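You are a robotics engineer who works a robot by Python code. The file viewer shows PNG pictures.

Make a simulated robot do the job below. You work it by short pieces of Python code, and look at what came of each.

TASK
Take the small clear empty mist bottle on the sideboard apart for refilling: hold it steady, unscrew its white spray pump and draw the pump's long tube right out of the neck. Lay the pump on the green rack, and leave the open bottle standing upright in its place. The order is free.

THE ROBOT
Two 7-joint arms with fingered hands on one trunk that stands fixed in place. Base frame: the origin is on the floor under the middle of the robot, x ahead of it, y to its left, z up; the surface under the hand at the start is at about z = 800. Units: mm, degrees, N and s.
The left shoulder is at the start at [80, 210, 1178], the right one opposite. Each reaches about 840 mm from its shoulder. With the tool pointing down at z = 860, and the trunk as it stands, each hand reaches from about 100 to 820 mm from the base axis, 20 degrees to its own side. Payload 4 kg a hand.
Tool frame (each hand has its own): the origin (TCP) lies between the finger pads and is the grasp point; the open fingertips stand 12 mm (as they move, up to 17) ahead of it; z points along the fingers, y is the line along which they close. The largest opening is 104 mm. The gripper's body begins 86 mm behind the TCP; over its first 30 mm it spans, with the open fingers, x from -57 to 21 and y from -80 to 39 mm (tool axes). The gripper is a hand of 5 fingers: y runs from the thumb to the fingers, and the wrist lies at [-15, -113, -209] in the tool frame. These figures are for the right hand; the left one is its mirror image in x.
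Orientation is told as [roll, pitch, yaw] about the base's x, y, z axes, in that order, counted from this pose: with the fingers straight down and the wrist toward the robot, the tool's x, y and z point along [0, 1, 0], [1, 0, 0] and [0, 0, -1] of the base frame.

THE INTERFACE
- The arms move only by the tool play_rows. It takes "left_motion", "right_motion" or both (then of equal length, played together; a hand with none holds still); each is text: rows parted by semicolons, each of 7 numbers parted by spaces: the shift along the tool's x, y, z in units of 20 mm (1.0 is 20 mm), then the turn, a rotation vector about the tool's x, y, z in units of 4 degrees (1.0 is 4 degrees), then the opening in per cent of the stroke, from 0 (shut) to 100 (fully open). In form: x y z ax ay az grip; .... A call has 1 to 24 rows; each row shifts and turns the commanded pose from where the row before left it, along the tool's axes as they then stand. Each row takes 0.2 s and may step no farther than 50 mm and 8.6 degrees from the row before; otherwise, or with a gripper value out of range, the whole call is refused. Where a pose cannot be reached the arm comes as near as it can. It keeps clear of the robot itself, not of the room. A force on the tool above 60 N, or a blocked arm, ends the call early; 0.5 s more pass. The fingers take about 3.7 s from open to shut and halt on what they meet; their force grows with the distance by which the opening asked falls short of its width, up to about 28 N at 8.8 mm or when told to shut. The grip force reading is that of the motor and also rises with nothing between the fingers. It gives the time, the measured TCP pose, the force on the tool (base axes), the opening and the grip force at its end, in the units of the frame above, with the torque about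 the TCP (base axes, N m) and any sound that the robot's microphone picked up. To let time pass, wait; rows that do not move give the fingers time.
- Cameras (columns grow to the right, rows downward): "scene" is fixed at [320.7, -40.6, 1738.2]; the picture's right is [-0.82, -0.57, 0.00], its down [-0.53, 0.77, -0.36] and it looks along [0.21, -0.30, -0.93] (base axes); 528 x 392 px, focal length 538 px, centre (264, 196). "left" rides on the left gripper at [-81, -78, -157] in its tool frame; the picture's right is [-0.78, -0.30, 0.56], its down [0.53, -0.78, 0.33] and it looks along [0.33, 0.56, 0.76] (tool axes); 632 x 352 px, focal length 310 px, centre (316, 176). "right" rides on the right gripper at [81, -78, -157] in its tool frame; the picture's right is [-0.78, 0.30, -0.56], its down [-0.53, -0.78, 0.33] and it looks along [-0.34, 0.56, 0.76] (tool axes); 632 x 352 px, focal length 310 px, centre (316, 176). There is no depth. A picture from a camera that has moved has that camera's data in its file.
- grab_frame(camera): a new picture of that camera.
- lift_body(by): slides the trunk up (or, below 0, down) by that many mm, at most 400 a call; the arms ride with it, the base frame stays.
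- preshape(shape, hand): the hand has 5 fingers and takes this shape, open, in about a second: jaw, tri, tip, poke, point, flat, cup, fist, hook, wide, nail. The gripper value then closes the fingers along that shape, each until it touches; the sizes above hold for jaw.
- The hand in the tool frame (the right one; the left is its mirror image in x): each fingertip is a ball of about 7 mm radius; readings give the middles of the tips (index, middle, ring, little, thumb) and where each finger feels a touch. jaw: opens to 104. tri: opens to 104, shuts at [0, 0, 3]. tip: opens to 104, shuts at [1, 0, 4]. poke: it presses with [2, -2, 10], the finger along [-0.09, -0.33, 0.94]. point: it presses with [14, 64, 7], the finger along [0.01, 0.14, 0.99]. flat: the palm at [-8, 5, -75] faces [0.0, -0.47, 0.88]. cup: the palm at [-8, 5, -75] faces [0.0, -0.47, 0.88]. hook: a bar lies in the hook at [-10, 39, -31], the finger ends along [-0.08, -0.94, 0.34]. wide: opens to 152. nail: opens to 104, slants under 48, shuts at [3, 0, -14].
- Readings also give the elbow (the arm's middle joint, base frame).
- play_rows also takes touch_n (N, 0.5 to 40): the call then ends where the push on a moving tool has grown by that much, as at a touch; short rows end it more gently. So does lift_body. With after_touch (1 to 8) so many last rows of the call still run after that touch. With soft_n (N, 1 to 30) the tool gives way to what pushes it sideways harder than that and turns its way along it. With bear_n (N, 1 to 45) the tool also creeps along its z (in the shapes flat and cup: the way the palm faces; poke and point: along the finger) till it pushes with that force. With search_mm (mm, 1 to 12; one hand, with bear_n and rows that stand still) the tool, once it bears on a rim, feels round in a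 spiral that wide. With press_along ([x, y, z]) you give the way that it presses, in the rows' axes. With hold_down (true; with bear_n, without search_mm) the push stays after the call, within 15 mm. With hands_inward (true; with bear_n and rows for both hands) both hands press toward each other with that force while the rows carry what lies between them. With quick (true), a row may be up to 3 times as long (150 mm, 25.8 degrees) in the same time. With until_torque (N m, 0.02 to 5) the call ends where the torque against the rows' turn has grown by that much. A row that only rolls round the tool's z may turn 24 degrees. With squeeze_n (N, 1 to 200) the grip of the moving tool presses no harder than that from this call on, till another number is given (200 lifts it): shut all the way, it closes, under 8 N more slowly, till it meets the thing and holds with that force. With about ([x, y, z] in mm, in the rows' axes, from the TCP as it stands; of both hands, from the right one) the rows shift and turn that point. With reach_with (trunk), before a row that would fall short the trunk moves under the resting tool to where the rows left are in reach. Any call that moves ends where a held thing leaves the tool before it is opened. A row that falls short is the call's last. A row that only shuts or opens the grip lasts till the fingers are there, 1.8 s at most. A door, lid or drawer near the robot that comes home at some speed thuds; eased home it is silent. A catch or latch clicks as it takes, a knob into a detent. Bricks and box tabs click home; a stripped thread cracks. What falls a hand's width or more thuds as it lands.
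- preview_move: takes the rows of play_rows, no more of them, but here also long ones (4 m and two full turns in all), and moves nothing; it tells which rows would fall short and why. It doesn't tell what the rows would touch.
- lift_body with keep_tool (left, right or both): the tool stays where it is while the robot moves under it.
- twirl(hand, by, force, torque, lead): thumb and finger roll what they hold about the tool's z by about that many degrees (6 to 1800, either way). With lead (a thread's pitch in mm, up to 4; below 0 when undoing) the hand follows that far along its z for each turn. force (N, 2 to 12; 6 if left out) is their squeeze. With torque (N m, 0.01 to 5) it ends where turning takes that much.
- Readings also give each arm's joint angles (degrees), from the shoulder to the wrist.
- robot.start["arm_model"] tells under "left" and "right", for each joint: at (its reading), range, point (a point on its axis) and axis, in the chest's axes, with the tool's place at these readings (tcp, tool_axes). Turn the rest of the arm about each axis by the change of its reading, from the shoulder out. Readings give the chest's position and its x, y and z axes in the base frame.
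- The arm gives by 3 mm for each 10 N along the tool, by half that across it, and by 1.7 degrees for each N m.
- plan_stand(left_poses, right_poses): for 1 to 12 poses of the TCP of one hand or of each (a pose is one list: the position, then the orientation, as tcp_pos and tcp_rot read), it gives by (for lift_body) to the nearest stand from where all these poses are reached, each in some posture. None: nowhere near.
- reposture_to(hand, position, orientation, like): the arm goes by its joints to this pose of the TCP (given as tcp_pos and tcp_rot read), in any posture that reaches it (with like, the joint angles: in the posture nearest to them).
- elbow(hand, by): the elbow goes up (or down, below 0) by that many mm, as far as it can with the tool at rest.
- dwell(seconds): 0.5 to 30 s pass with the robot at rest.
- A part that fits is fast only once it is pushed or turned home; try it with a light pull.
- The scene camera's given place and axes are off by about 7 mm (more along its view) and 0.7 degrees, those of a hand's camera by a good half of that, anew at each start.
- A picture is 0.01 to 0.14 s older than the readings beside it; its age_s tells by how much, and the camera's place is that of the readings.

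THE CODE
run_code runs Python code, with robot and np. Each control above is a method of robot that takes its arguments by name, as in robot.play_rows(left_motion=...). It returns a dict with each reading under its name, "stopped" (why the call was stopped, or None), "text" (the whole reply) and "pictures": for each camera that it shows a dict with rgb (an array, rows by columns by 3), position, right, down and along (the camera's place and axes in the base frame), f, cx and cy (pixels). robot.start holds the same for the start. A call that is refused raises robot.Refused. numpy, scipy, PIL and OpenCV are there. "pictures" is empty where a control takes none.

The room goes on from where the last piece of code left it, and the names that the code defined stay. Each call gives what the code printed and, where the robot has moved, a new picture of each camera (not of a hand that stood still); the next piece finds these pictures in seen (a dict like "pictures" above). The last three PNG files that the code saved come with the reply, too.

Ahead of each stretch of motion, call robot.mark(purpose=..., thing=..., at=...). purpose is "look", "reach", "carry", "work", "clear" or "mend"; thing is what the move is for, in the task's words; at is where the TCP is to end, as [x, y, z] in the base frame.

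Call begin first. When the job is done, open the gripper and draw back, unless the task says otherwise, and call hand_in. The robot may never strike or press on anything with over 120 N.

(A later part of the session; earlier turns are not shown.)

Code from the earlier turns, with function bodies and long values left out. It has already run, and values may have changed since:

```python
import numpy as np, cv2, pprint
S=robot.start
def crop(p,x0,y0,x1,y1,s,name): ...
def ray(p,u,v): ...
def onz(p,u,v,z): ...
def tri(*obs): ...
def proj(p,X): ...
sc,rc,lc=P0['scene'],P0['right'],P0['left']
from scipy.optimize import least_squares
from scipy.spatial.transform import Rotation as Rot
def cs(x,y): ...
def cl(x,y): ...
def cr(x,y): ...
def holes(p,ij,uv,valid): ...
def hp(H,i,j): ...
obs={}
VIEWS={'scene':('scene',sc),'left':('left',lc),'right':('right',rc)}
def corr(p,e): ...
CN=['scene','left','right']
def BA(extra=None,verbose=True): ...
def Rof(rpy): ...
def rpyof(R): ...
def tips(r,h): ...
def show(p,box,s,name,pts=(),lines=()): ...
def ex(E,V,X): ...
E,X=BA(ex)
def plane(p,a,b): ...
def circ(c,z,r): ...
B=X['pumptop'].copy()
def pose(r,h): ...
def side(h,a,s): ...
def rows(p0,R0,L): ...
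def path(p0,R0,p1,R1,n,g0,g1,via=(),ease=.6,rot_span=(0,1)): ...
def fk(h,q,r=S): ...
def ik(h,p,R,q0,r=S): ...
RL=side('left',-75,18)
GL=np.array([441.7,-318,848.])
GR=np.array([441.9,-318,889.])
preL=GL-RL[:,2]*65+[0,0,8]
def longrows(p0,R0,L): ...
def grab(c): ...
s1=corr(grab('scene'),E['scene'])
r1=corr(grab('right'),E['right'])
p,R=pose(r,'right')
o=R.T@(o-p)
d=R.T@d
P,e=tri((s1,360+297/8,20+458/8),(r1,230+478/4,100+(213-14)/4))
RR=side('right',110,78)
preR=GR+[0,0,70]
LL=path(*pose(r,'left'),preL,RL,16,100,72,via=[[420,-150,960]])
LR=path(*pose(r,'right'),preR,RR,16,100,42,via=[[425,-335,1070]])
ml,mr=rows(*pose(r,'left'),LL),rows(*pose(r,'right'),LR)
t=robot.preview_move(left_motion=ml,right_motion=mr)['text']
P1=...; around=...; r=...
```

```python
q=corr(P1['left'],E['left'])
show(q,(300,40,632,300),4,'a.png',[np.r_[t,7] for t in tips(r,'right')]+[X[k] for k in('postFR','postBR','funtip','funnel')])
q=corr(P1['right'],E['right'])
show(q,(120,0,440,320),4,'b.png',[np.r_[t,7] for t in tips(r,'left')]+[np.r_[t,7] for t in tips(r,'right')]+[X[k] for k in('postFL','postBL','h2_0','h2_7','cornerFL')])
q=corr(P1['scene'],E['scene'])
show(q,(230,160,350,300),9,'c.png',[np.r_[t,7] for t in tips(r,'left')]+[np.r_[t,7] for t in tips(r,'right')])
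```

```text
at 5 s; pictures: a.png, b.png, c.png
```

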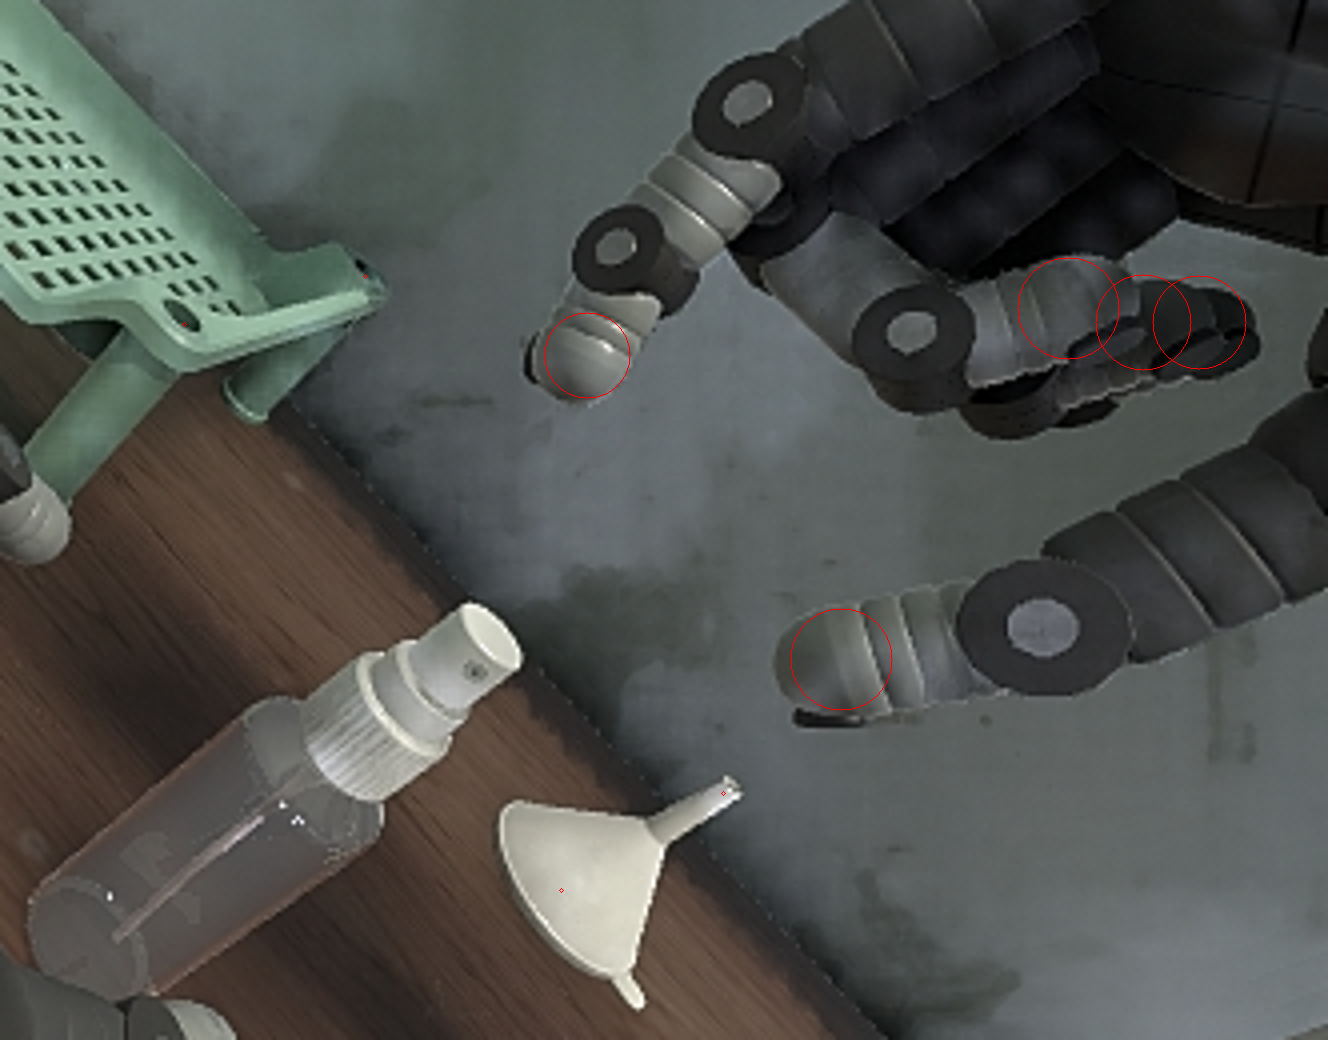

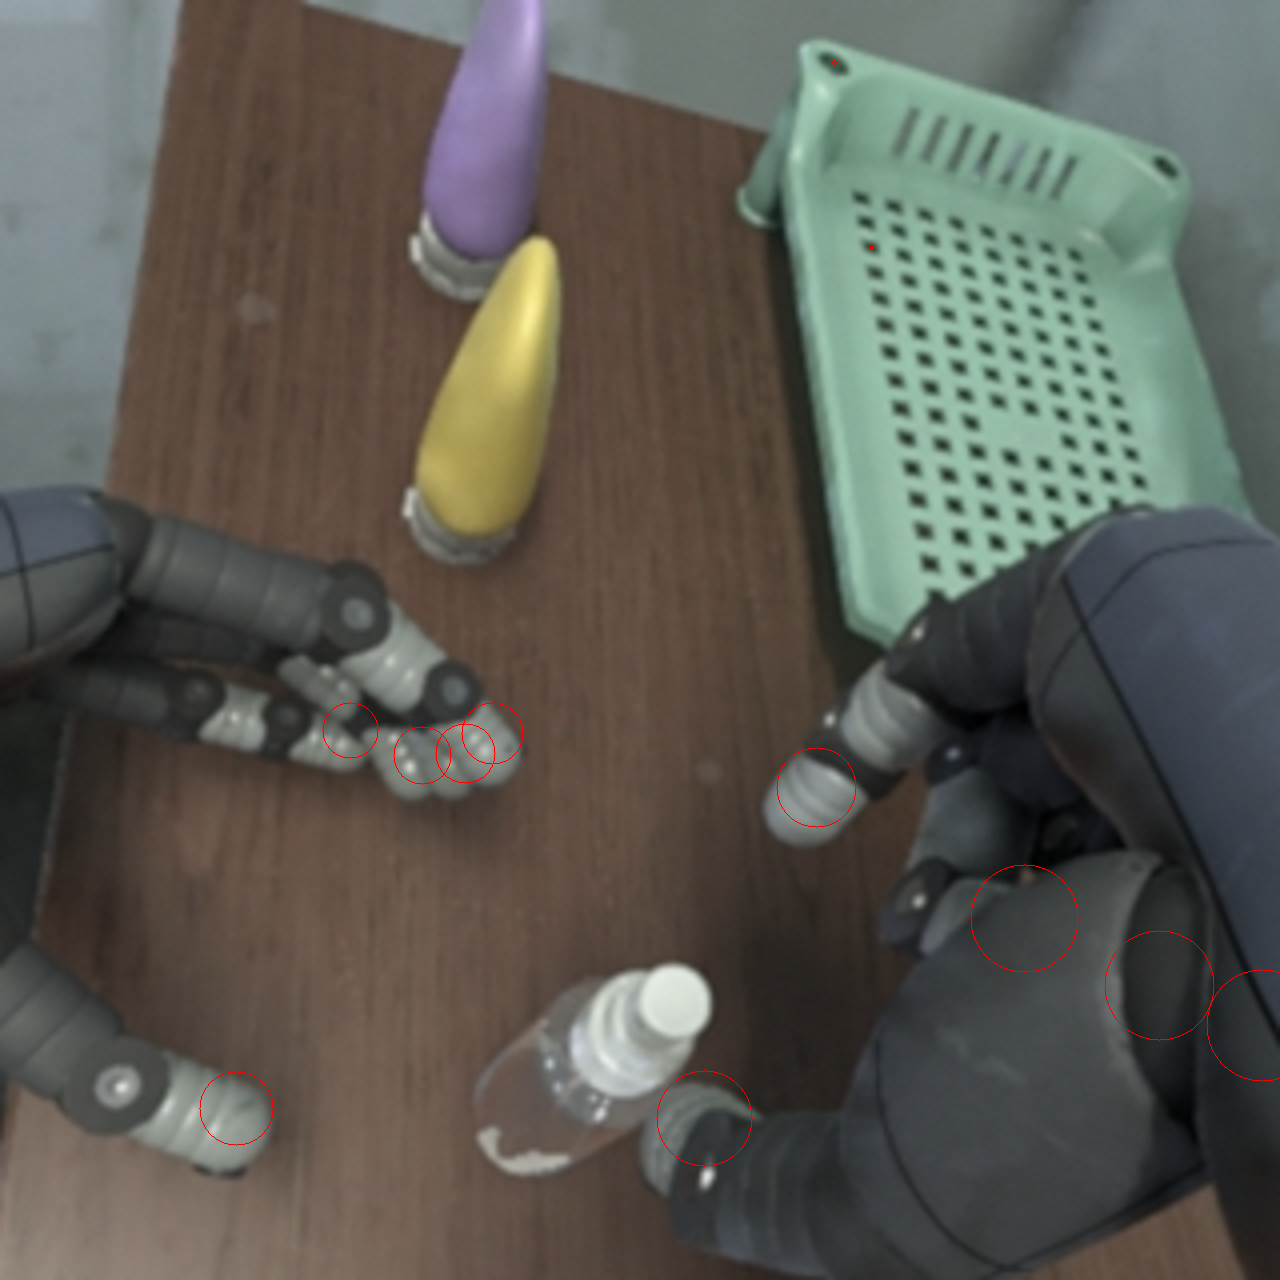

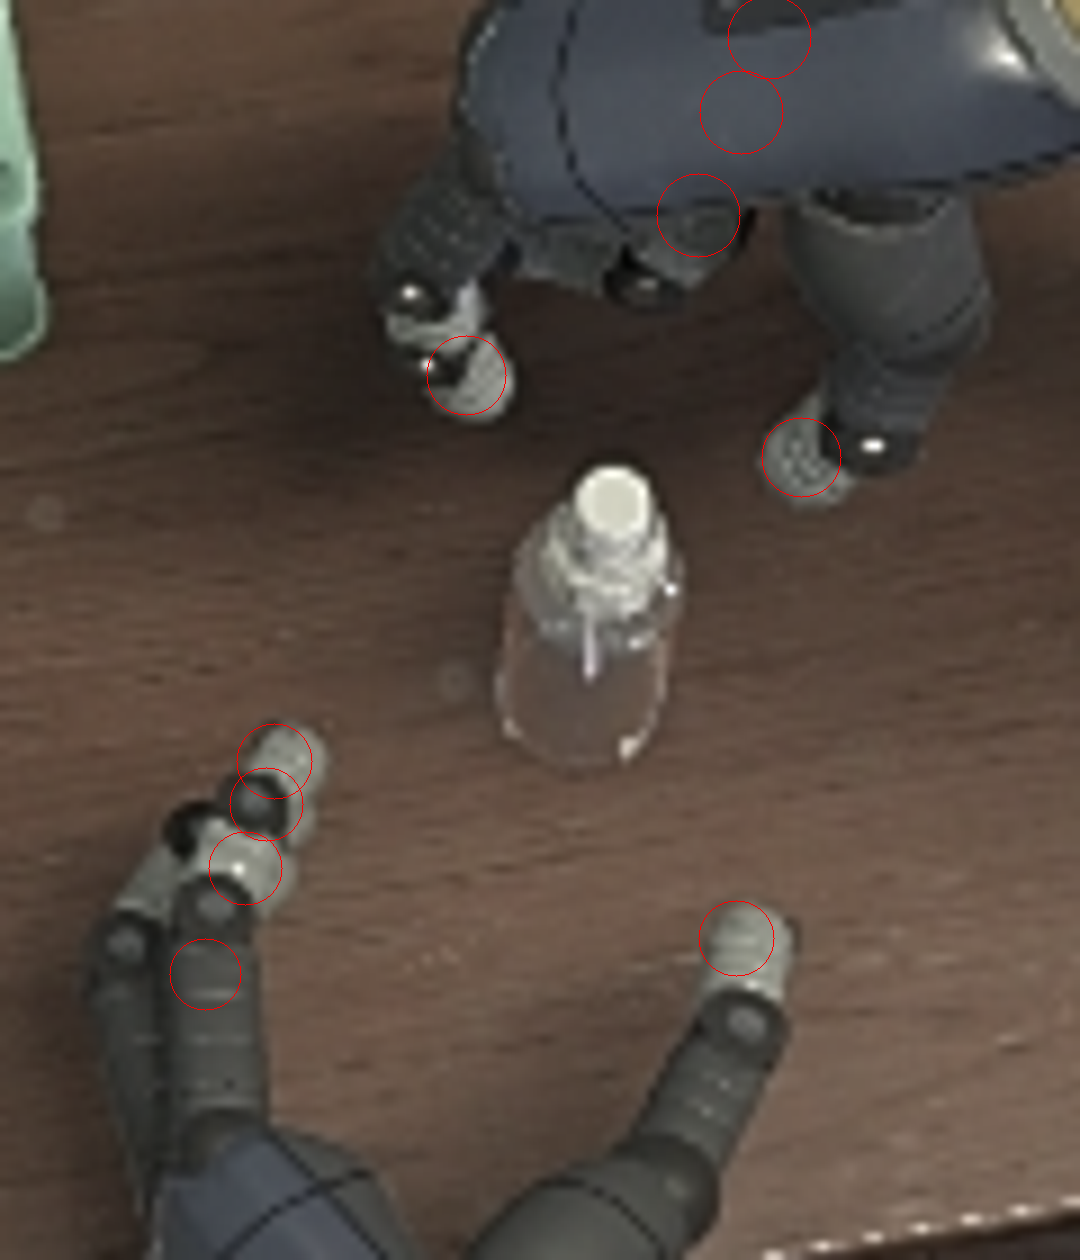

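```python
VIEWS['left1']=('left',P1['left']);VIEWS['right1']=('right',P1['right'])
def l1(x,y): return (300+x/4,40+y/4)
def r1_(x,y): return (120+x/4,y/4)
def s1_(x,y): return (230+x/9,160+y/9)
obs['pumptop'].update(left1=(422.6,198.75),right1=(289.4,249.9))
obs['funtip'].update(left1=l1(733,785)); obs['postFR'].update(left1=l1(182,316)); obs['postBR'].update(left1=l1(362,267))
obs['postFL'].update(right1=r1_(834,63)); obs['postBL'].update(right1=r1_(1165,166))
TR,TL=tips(r,'right'),tips(r,'left'); TR0,TL0=tips(S,'right'),tips(S,'left')
FT=[('left1',TR[0],l1(582,357)),('left1',TR[4],l1(832,662)),('right1',TR[0],r1_(806,803)),('right1',TR[4],r1_(697,1140)),('right1',TL[0],r1_(490,755)),('right1',TL[4],r1_(235,1130)),
('scene',TR[0],s1_(474,380)),('scene',TR[4],s1_(808,460)),('scene',TL[0],s1_(286,762)),('scene',TL[4],s1_(750,945))]
FT+=[('right',TR0[i],(230+x/5,120+y/5)) for i,(x,y) in enumerate([(488,218),(575,277),(675,322)])]
FT+=[('left',TL0[i],(200+x/5,120+y/5)) for i,(x,y) in enumerate([(503,170),(415,240),(315,283)])]
def ex(E,V,X): return [np.array([(X['cornerFL'][2]-800)/5])]+[(proj(V[v],P)-uv)/(.6 if v=='scene' else 1.2) for v,P,uv in FT]
E,X=BA(ex); B=X['pumptop'].copy()
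prof=[(0,6.7),(-14.5,8.5),(-21.5,11.2),(-35,11.2),(-44,16.5),(-116,16.5)]
for c,n in(('left','a.png'),('right','b.png')):
    q=corr(P1[c],E[c]); bx=around(q,B-[0,0,50],70,70);print(c,bx)
    show(q,bx,8,n,lines=[circ(B,B[2]+dz,rr) for dz,rr in prof])
p,R=pose(r,'right')
P,e=tri((corr(P1['left'],E['left']),*l1(912,332)),(corr(P1['right'],E['right']),*r1_(915,900)),(corr(sc,E['scene']),*s1_(645,285))); print('mid DIP',R.T@(P-p),e)
```

```text
cost 27.06958536605182 {'scene': array([ 0.78, -5.05,  2.28,  0.16, -0.01, -0.45]), 'left': array([ 2.21,  1.14,  0.65, -0.17, -0.36, -0.12]), 'right': array([ 2.55, -4.32, -1.84,  0.07, -0.33,  0.12])}
h2_0 [ 824.61 -258.96  834.28] [1.59 0.52 1.24]
h2_7 [ 751.85 -187.09  834.29] [1.32 0.5  1.24]
h15_0 [ 704.67 -380.36  834.23] [1.17 0.55 1.14]
h15_7 [ 631.8  -308.52  834.41] [0.91 0.42 1.09]
h8_3.5 [ 732.85 -279.07  834.3 ] [1.23 0.45 1.17]
postFR [ 588.61 -314.97  870.93] [0.78 0.41 0.68]
postFL [ 767.12 -134.37  870.86] [1.34 0.64 0.83]
postBL [ 876.48 -242.84  870.95] [1.74 0.62 0.85]
postBR [ 699.16 -422.67  870.58] [1.2  0.65 0.76]
footFR [ 588.41 -314.8   800.2 ] [1.55 1.07 2.62]
pumptop [ 443.04 -316.44  916.26] [0.39 0.34 0.49]
redcap [ 368.33 -439.12  959.84] [0.65 0.79 2.44]
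funtip [ 504.93 -512.14  864.66] [0.7  0.81 0.75]
funnel [ 505.2  -511.81  800.67] [1.19 1.22 2.59]
cornerFL [646.16  58.04 798.51] [1.92 1.69 2.69]
base [ 442.61 -316.29  800.42] [1.38 1.17 2.85]
left (302, 166, 442, 306)
right (201, 193, 341, 333)
mid DIP [ -3.44   3.19 -30.64] [0.5, 0.9, 0.6]
at 5 s; pictures: a.png, b.png
```

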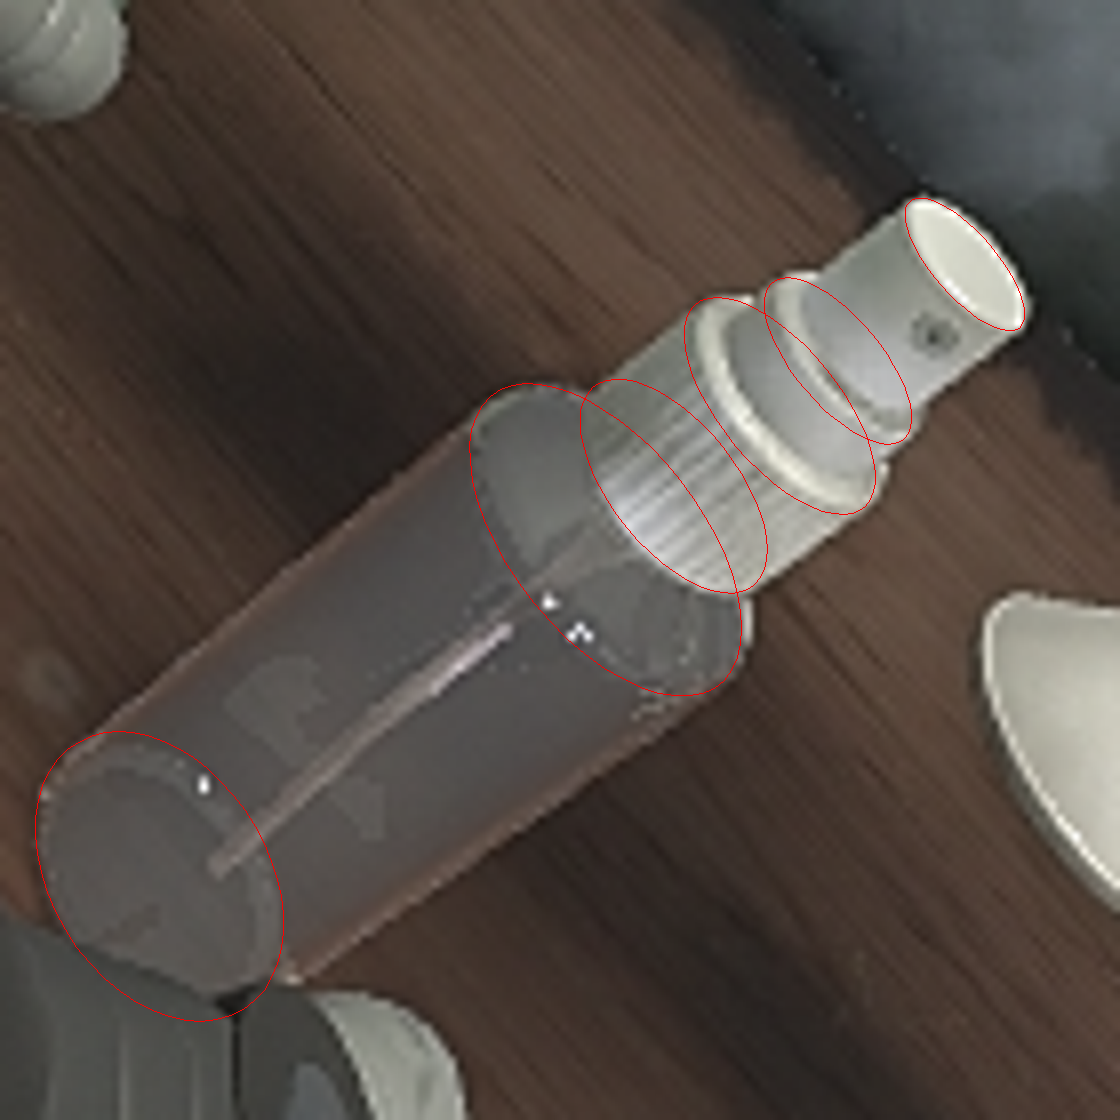

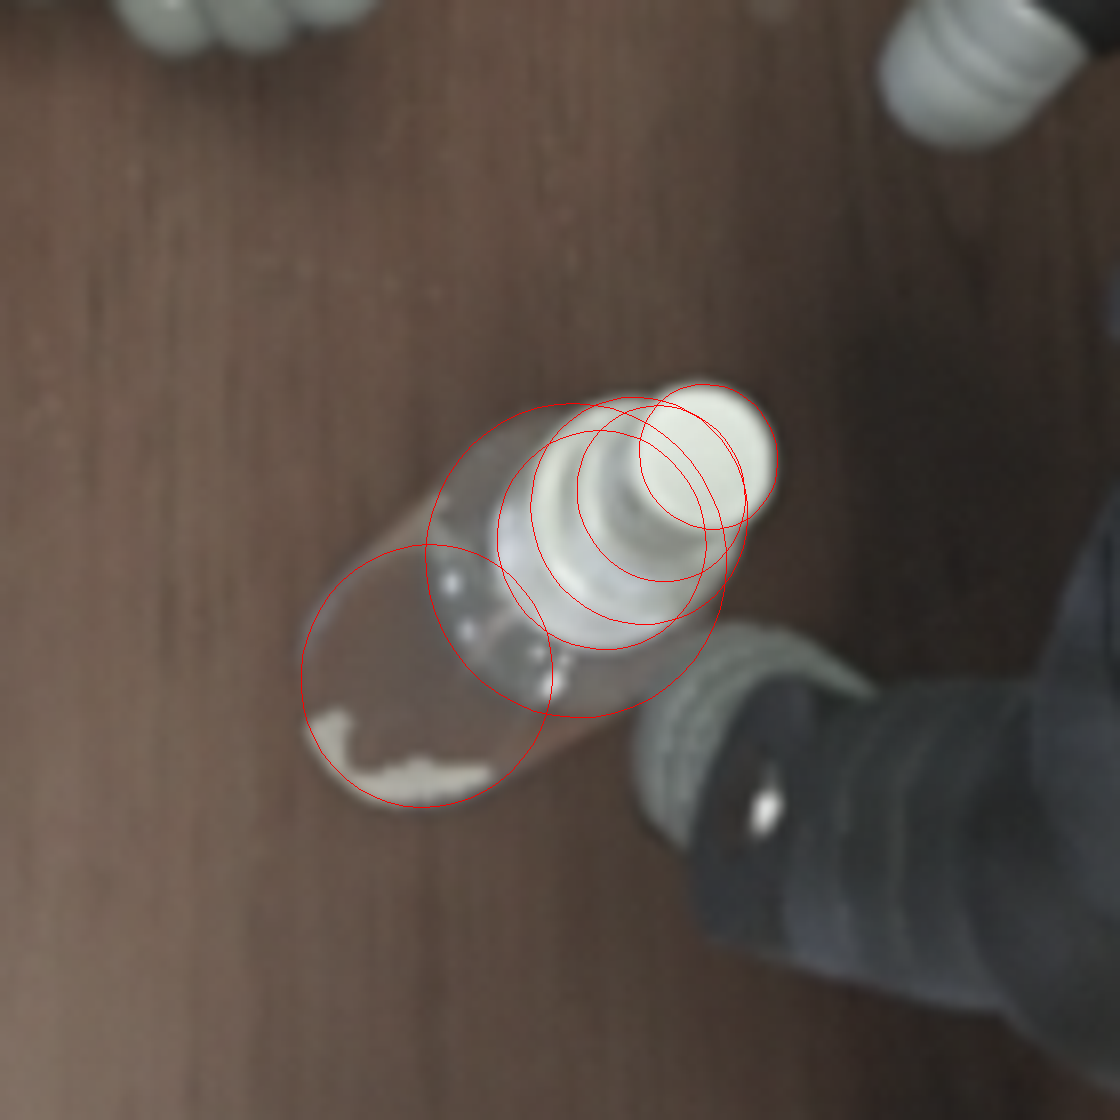

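```python
zh=np.array([np.cos(np.radians(-75)),np.sin(np.radians(-75)),0])
GL=np.array([B[0],B[1],850.5])-1.0*zh
robot.mark(purpose='reach',thing='small clear mist bottle',at=[round(v,1) for v in GL])
L=path(*pose(r,'left'),GL,RL,6,72,46)+[(GL,RL,0)]
r=robot.play_rows(left_motion=rows(*pose(r,'left'),L),squeeze_n=16);print(r['text'])
def look(Bp=None,hw=70):
    global PP
    Bp=B if Bp is None else Bp
    PP={c:corr(grab(c),E[c]) for c in CN}
    for c,n in(('left','a.png'),('right','b.png')):
        q=PP[c]; bx=around(q,Bp-[0,0,45],hw,hw);print(c,bx)
        show(q,bx,560//hw,n,lines=[circ(Bp,Bp[2]+dz,rr) for dz,rr in prof])
look(hw=80)
```

```text
time: 8.7
left_tcp_pos: [443.5, -316.2, 850.8]
left_tcp_rot: [-72.1, -0.2, 15.0]
left_contact_force: [0.0, 0.5, -0.1]
left_ft_torque: [0.0, -0.03, 0.02]
left_gripper_width: 25.2
left_gripper_force: 16.2
left_shape: jaw
left_fingertips: [[-6.1, 19.0, 4.0], [11.0, 19.4, 4.6], [27.4, 15.6, 0.2], [42.6, 16.5, -12.4], [-1.2, -21.7, 2.3]]
left_touch: [[-4.9, 15.0, 2.4], [11.6, 14.0, 3.6], [25.4, 11.8, 3.4], -, [-0.7, -17.4, 1.8]]
left_joint angles: [-90.4, 31.7, 52.2, 62.1, -74.5, -11.6, 130.2]
left_elbow: [62.6, 61.0, 915.8]
right_tcp_pos: [441.1, -319.2, 958.6]
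right_tcp_rot: [11.8, -0.2, 20.0]
right_contact_force: [0.7, -0.2, 0.1]
right_ft_torque: [0.02, 0.0, 0.02]
right_gripper_width: 43.2
right_gripper_force: 0.1
right_shape: tip
right_fingertips: [[-0.3, 28.5, 4.1], [-9.2, -4.2, -46.5], [-25.5, -7.0, -55.0], [-36.3, -8.4, -62.3], [-0.1, -30.8, 3.4]]
right_joint angles: [79.2, 53.4, -59.9, 104.1, 73.8, -87.8, -6.7]
right_elbow: [104.5, -442.9, 993.1]
left joints allow a turn about the tool's z of: [0.0, -190.0]
trunk travel left (down, up): [-553.0, 287.0]
chest position: [1.4, -2.0, 1177.9]
chest axes: [[1.0, 0.0, -0.0017], [0.0, 1.0, 0.0018], [0.0017, -0.0018, 1.0]]
left (257, 129, 417, 289)
right (192, 182, 352, 342)
at 9 s; pictures: scene, left, a.png, b.png
```

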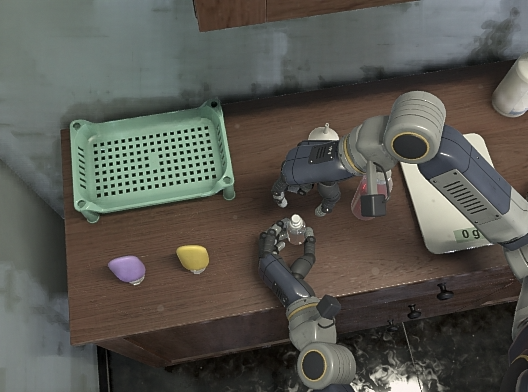

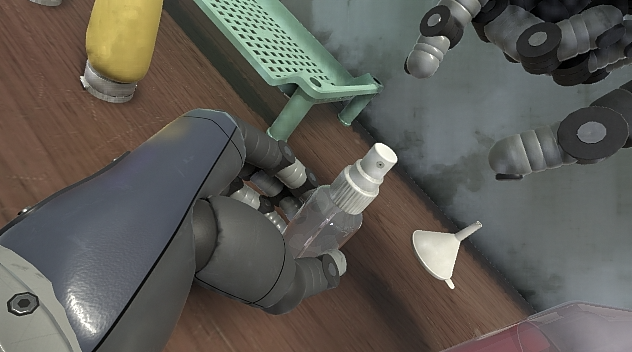

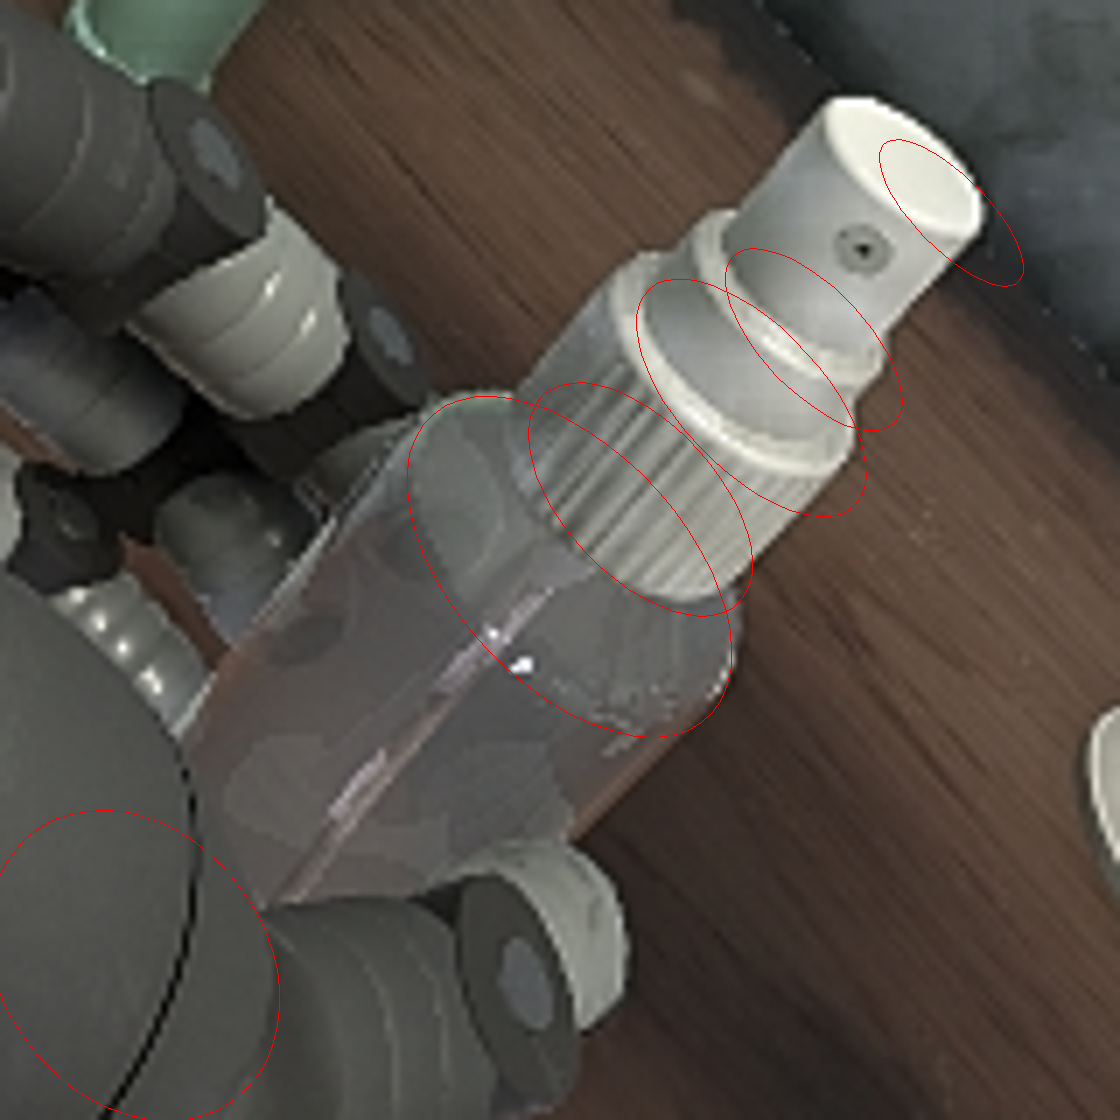

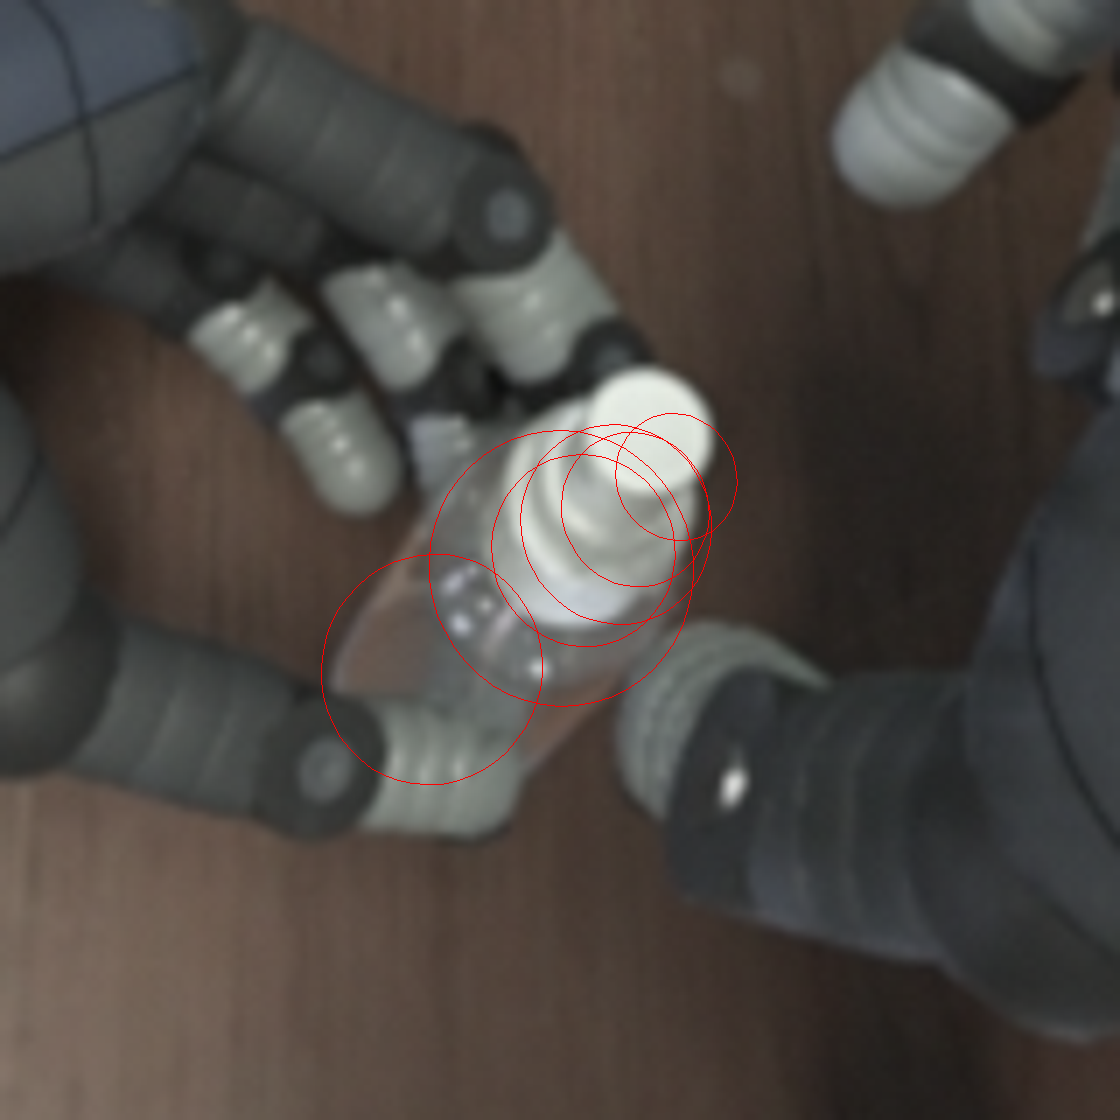

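```python
T,e=tri((PP['left'],257+903/7,129+168/7),(PP['right'],192+651/7,182+430/7));print(T,e)
def circ3(T,ax,dz,r):
    a=np.cross(ax,[1,0,0]);a/=np.linalg.norm(a);b=np.cross(ax,a);t=np.linspace(0,2*np.pi,60)[:,None]
    return T+ax*dz+r*(np.cos(t)*a+np.sin(t)*b)
def linedist(p,uv,T,ax):
    o,d=ray(p,*uv);n=np.cross(d,ax);return abs((T-o)@n)/np.linalg.norm(n)
sil=[('left',(257+x/7,129+y/7)) for x,y in[(400,435),(270,603),(180,725),(690,725),(580,835)]]+[('right',(192+x/7,182+y/7)) for x,y in[(420,520),(350,625),(600,695),(530,770)]]
def f(x):
    ax=np.array([x[0],x[1],1]);ax/=np.linalg.norm(ax)
    return [linedist(PP[c],uv,T,ax)-x[2] for c,uv in sil]
s=least_squares(f,[.07,.05,16.5]);print(s.x,s.fun)
AX=np.array([s.x[0],s.x[1],1]);AX/=np.linalg.norm(AX);print(np.degrees(np.arccos(AX[2])),T-AX*66,T-AX*115)
prof=[(0,6.7),(-14,8.5),(-21.3,11.2),(-35,11.2),(-44,16.5),(-115,16.5)]
def look(T,ax,hw=80,dz=-45):
    global PP
    PP={c:corr(grab(c),E[c]) for c in CN}
    for c,n in(('left','a.png'),('right','b.png'),('scene','c.png')):
        h=hw if c!='scene' else 35
        q=PP[c]; bx=around(q,T+ax*dz,h,h);print(c,bx,560//h)
        show(q,bx,560//h,n,lines=[circ3(T,ax,d,rr) for d,rr in prof])
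look(T,AX)
```

```text
[ 444.3 -311.3  917. ] [0.2, 0.2]
[ 0.05  0.08 16.33] [ 0.04  0.2   0.01  0.18  0.1  -0.48  0.18 -0.44  0.22]
5.170795859949386 [ 441.12 -316.32  851.27] [ 438.75 -320.06  802.47]
left (256, 129, 416, 289) 7
right (190, 181, 350, 341) 7
scene (261, 190, 331, 260) 16
at 9 s; pictures: a.png, b.png, c.png
```

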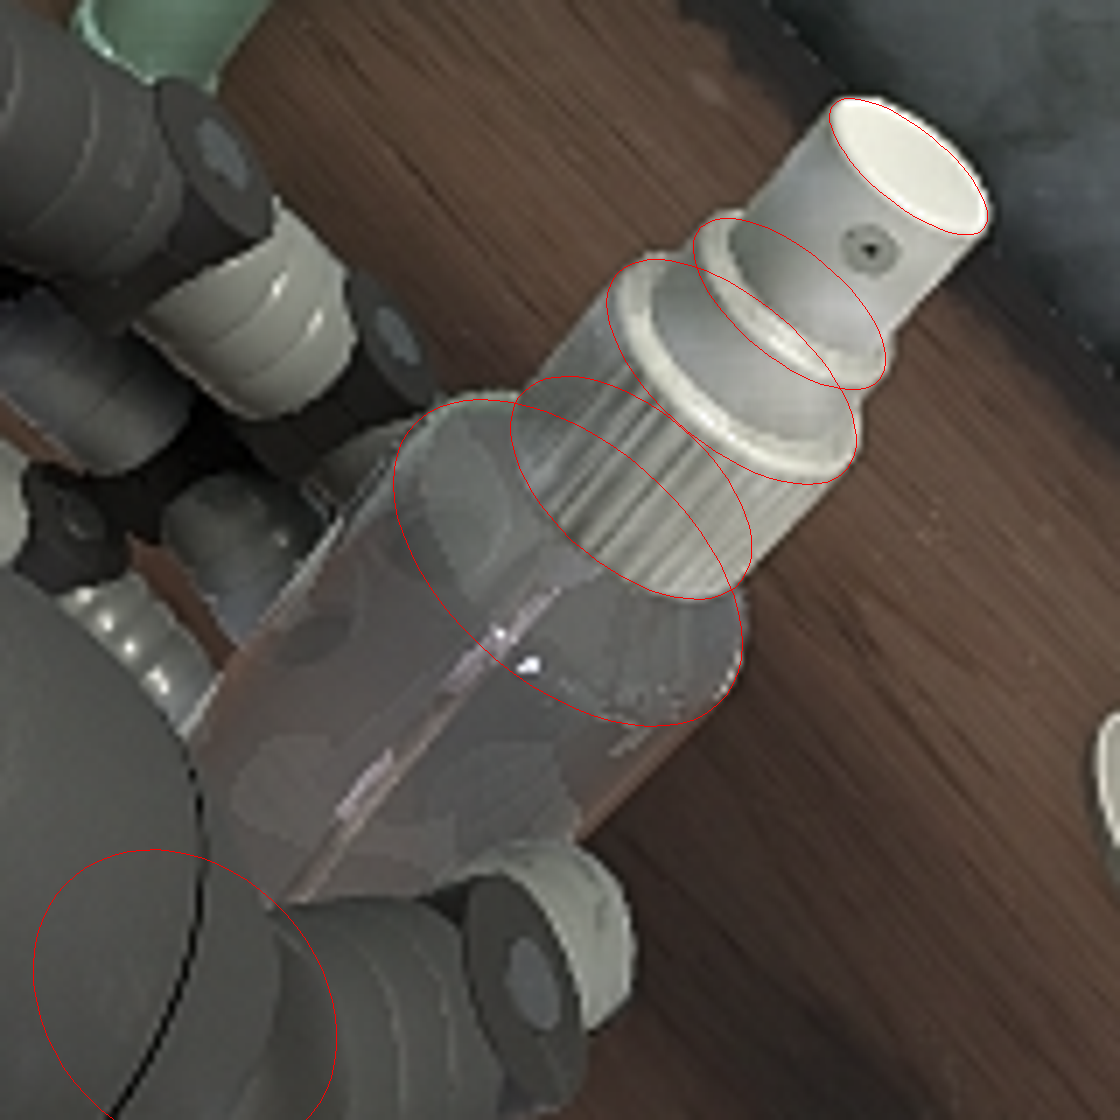

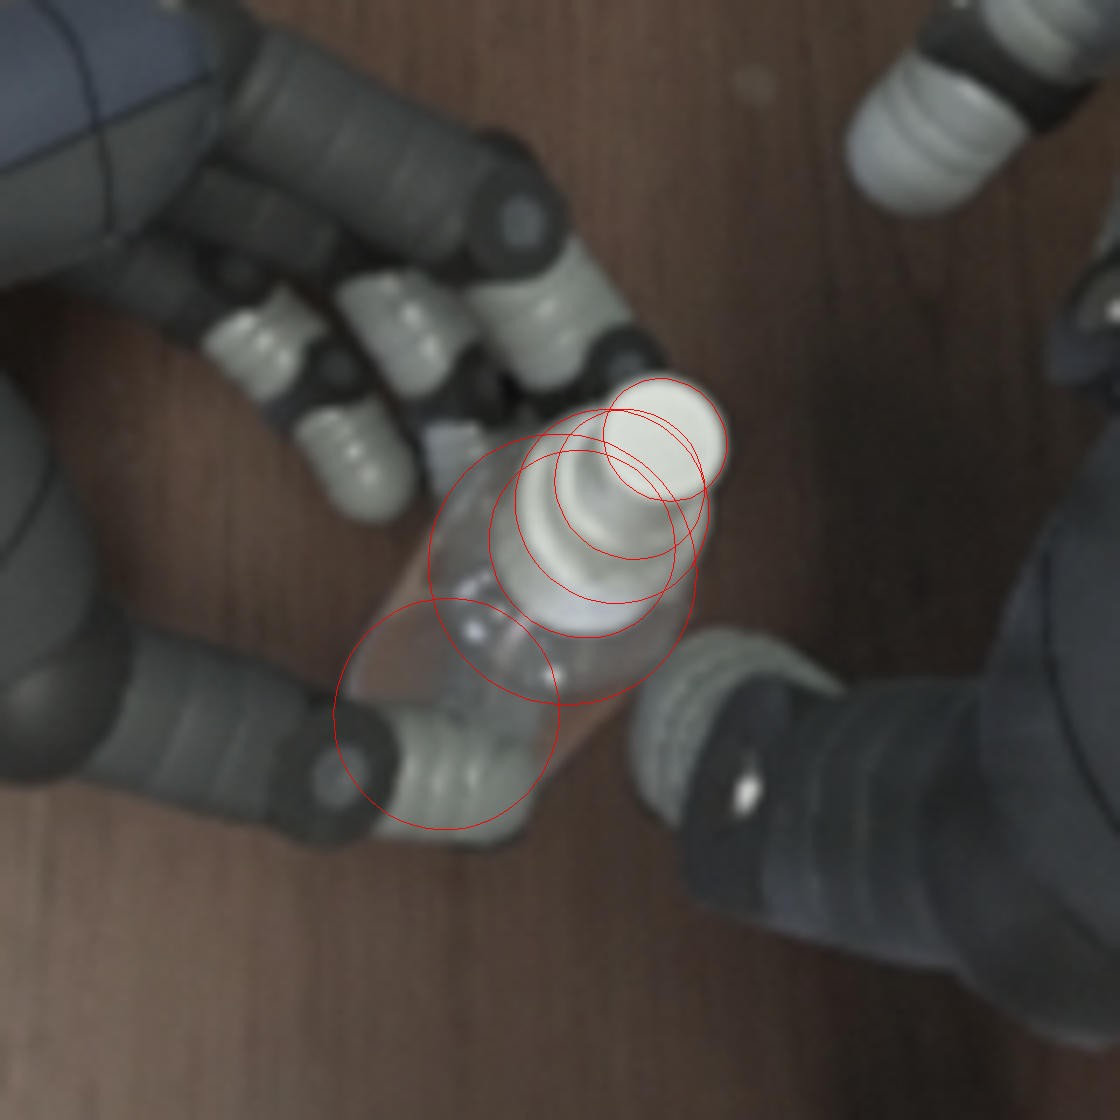

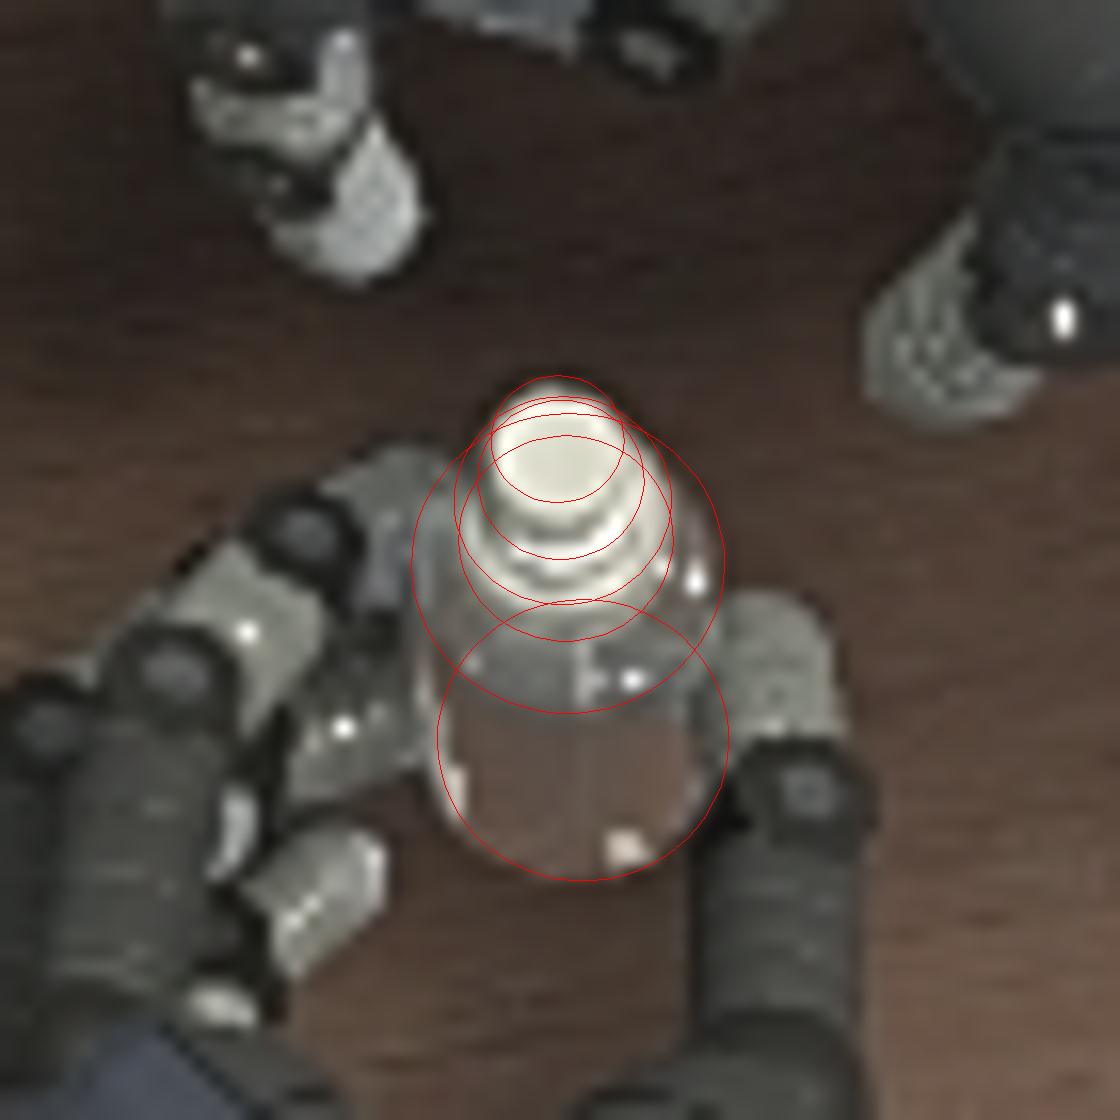

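```python
foot=T-AX*115
w=np.cross(AX,[0,0,1]); Q=Rot.from_rotvec(w/np.linalg.norm(w)*np.arccos(AX[2])).as_matrix()
pl,Rl=pose(r,'left'); foot2=foot-[0,0,1.4]
pl2=foot2+Q@(pl-foot); Rl2=Q@Rl
T2=foot2+[0,0,115]
RR2=side('right',110,83)
GR=T2-[0,0,27.6]-RR2@np.array([0,-.8,3.7])
pr,Rr=np.array([441.7,-319,958.8]),pose(r,'right')[1]
LL=path(pl,Rl,pl2,Rl2,4,0,0)+[(pl2,Rl2,0)]*4
LR=path(pr,Rr,GR,RR2,8,42,34)
robot.mark(purpose='reach',thing='white spray pump',at=[round(v,1) for v in GR])
r=robot.play_rows(left_motion=rows(pl,Rl,LL),right_motion=rows(pr,Rr,LR));print(r['text'],GR,pl2)
look(T2,np.array([0,0,1.]),dz=-28)
```

```text
time: 10.8
left_tcp_pos: [439.3, -319.5, 849.9]
left_tcp_rot: [-68.6, -3.6, 14.7]
left_contact_force: [-0.6, -0.1, 2.9]
left_ft_torque: [-0.01, -0.01, -0.03]
left_gripper_width: 24.9
left_gripper_force: 16.5
left_shape: jaw
left_fingertips: [[-6.1, 19.0, 4.0], [11.0, 20.3, 3.7], [28.1, 16.8, -0.2], [42.6, 16.5, -12.4], [-1.2, -21.7, 2.3]]
left_touch: [[-4.5, 15.0, 1.9], [10.9, 14.9, 4.4], [25.5, 11.8, 3.4], -, [-0.8, -15.9, 1.8]]
left_joint angles: [-90.8, 32.4, 51.4, 61.9, -76.5, -14.1, 127.5]
left_elbow: [59.8, 61.9, 918.8]
right_tcp_pos: [440.5, -320.0, 890.6]
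right_tcp_rot: [7.1, -0.1, 20.0]
right_contact_force: [0.1, -0.1, -0.8]
right_ft_torque: [0.01, 0.0, -0.02]
right_gripper_width: 34.9
right_gripper_force: 0.0
right_shape: tip
right_fingertips: [[-0.5, 24.6, 3.9], [-9.2, -4.2, -46.5], [-25.5, -7.0, -55.0], [-36.3, -8.4, -62.3], [0.7, -25.9, 3.3]]
right_joint angles: [84.7, 44.1, -69.1, 105.1, 62.8, -81.4, -14.1]
right_elbow: [81.2, -413.7, 957.3]
left joints allow a turn about the tool's z of: [0.0, -200.0]
right joints allow a turn about the tool's z of: [80.0, -170.0]
trunk travel left (down, up): [-553.0, 287.0]
chest position: [1.0, -1.8, 1178.2]
chest axes: [[1.0, 0.0, -0.0013], [0.0, 1.0, 0.0016], [0.0013, -0.0016, 1.0]] [ 439.66 -320.21  892.14] [ 441.16 -319.9   849.73]
left (276, 107, 436, 267) 7
right (228, 161, 388, 321) 7
scene (265, 185, 335, 255) 16
at 11 s; pictures: scene, right, left, a.png, b.png, c.png
```

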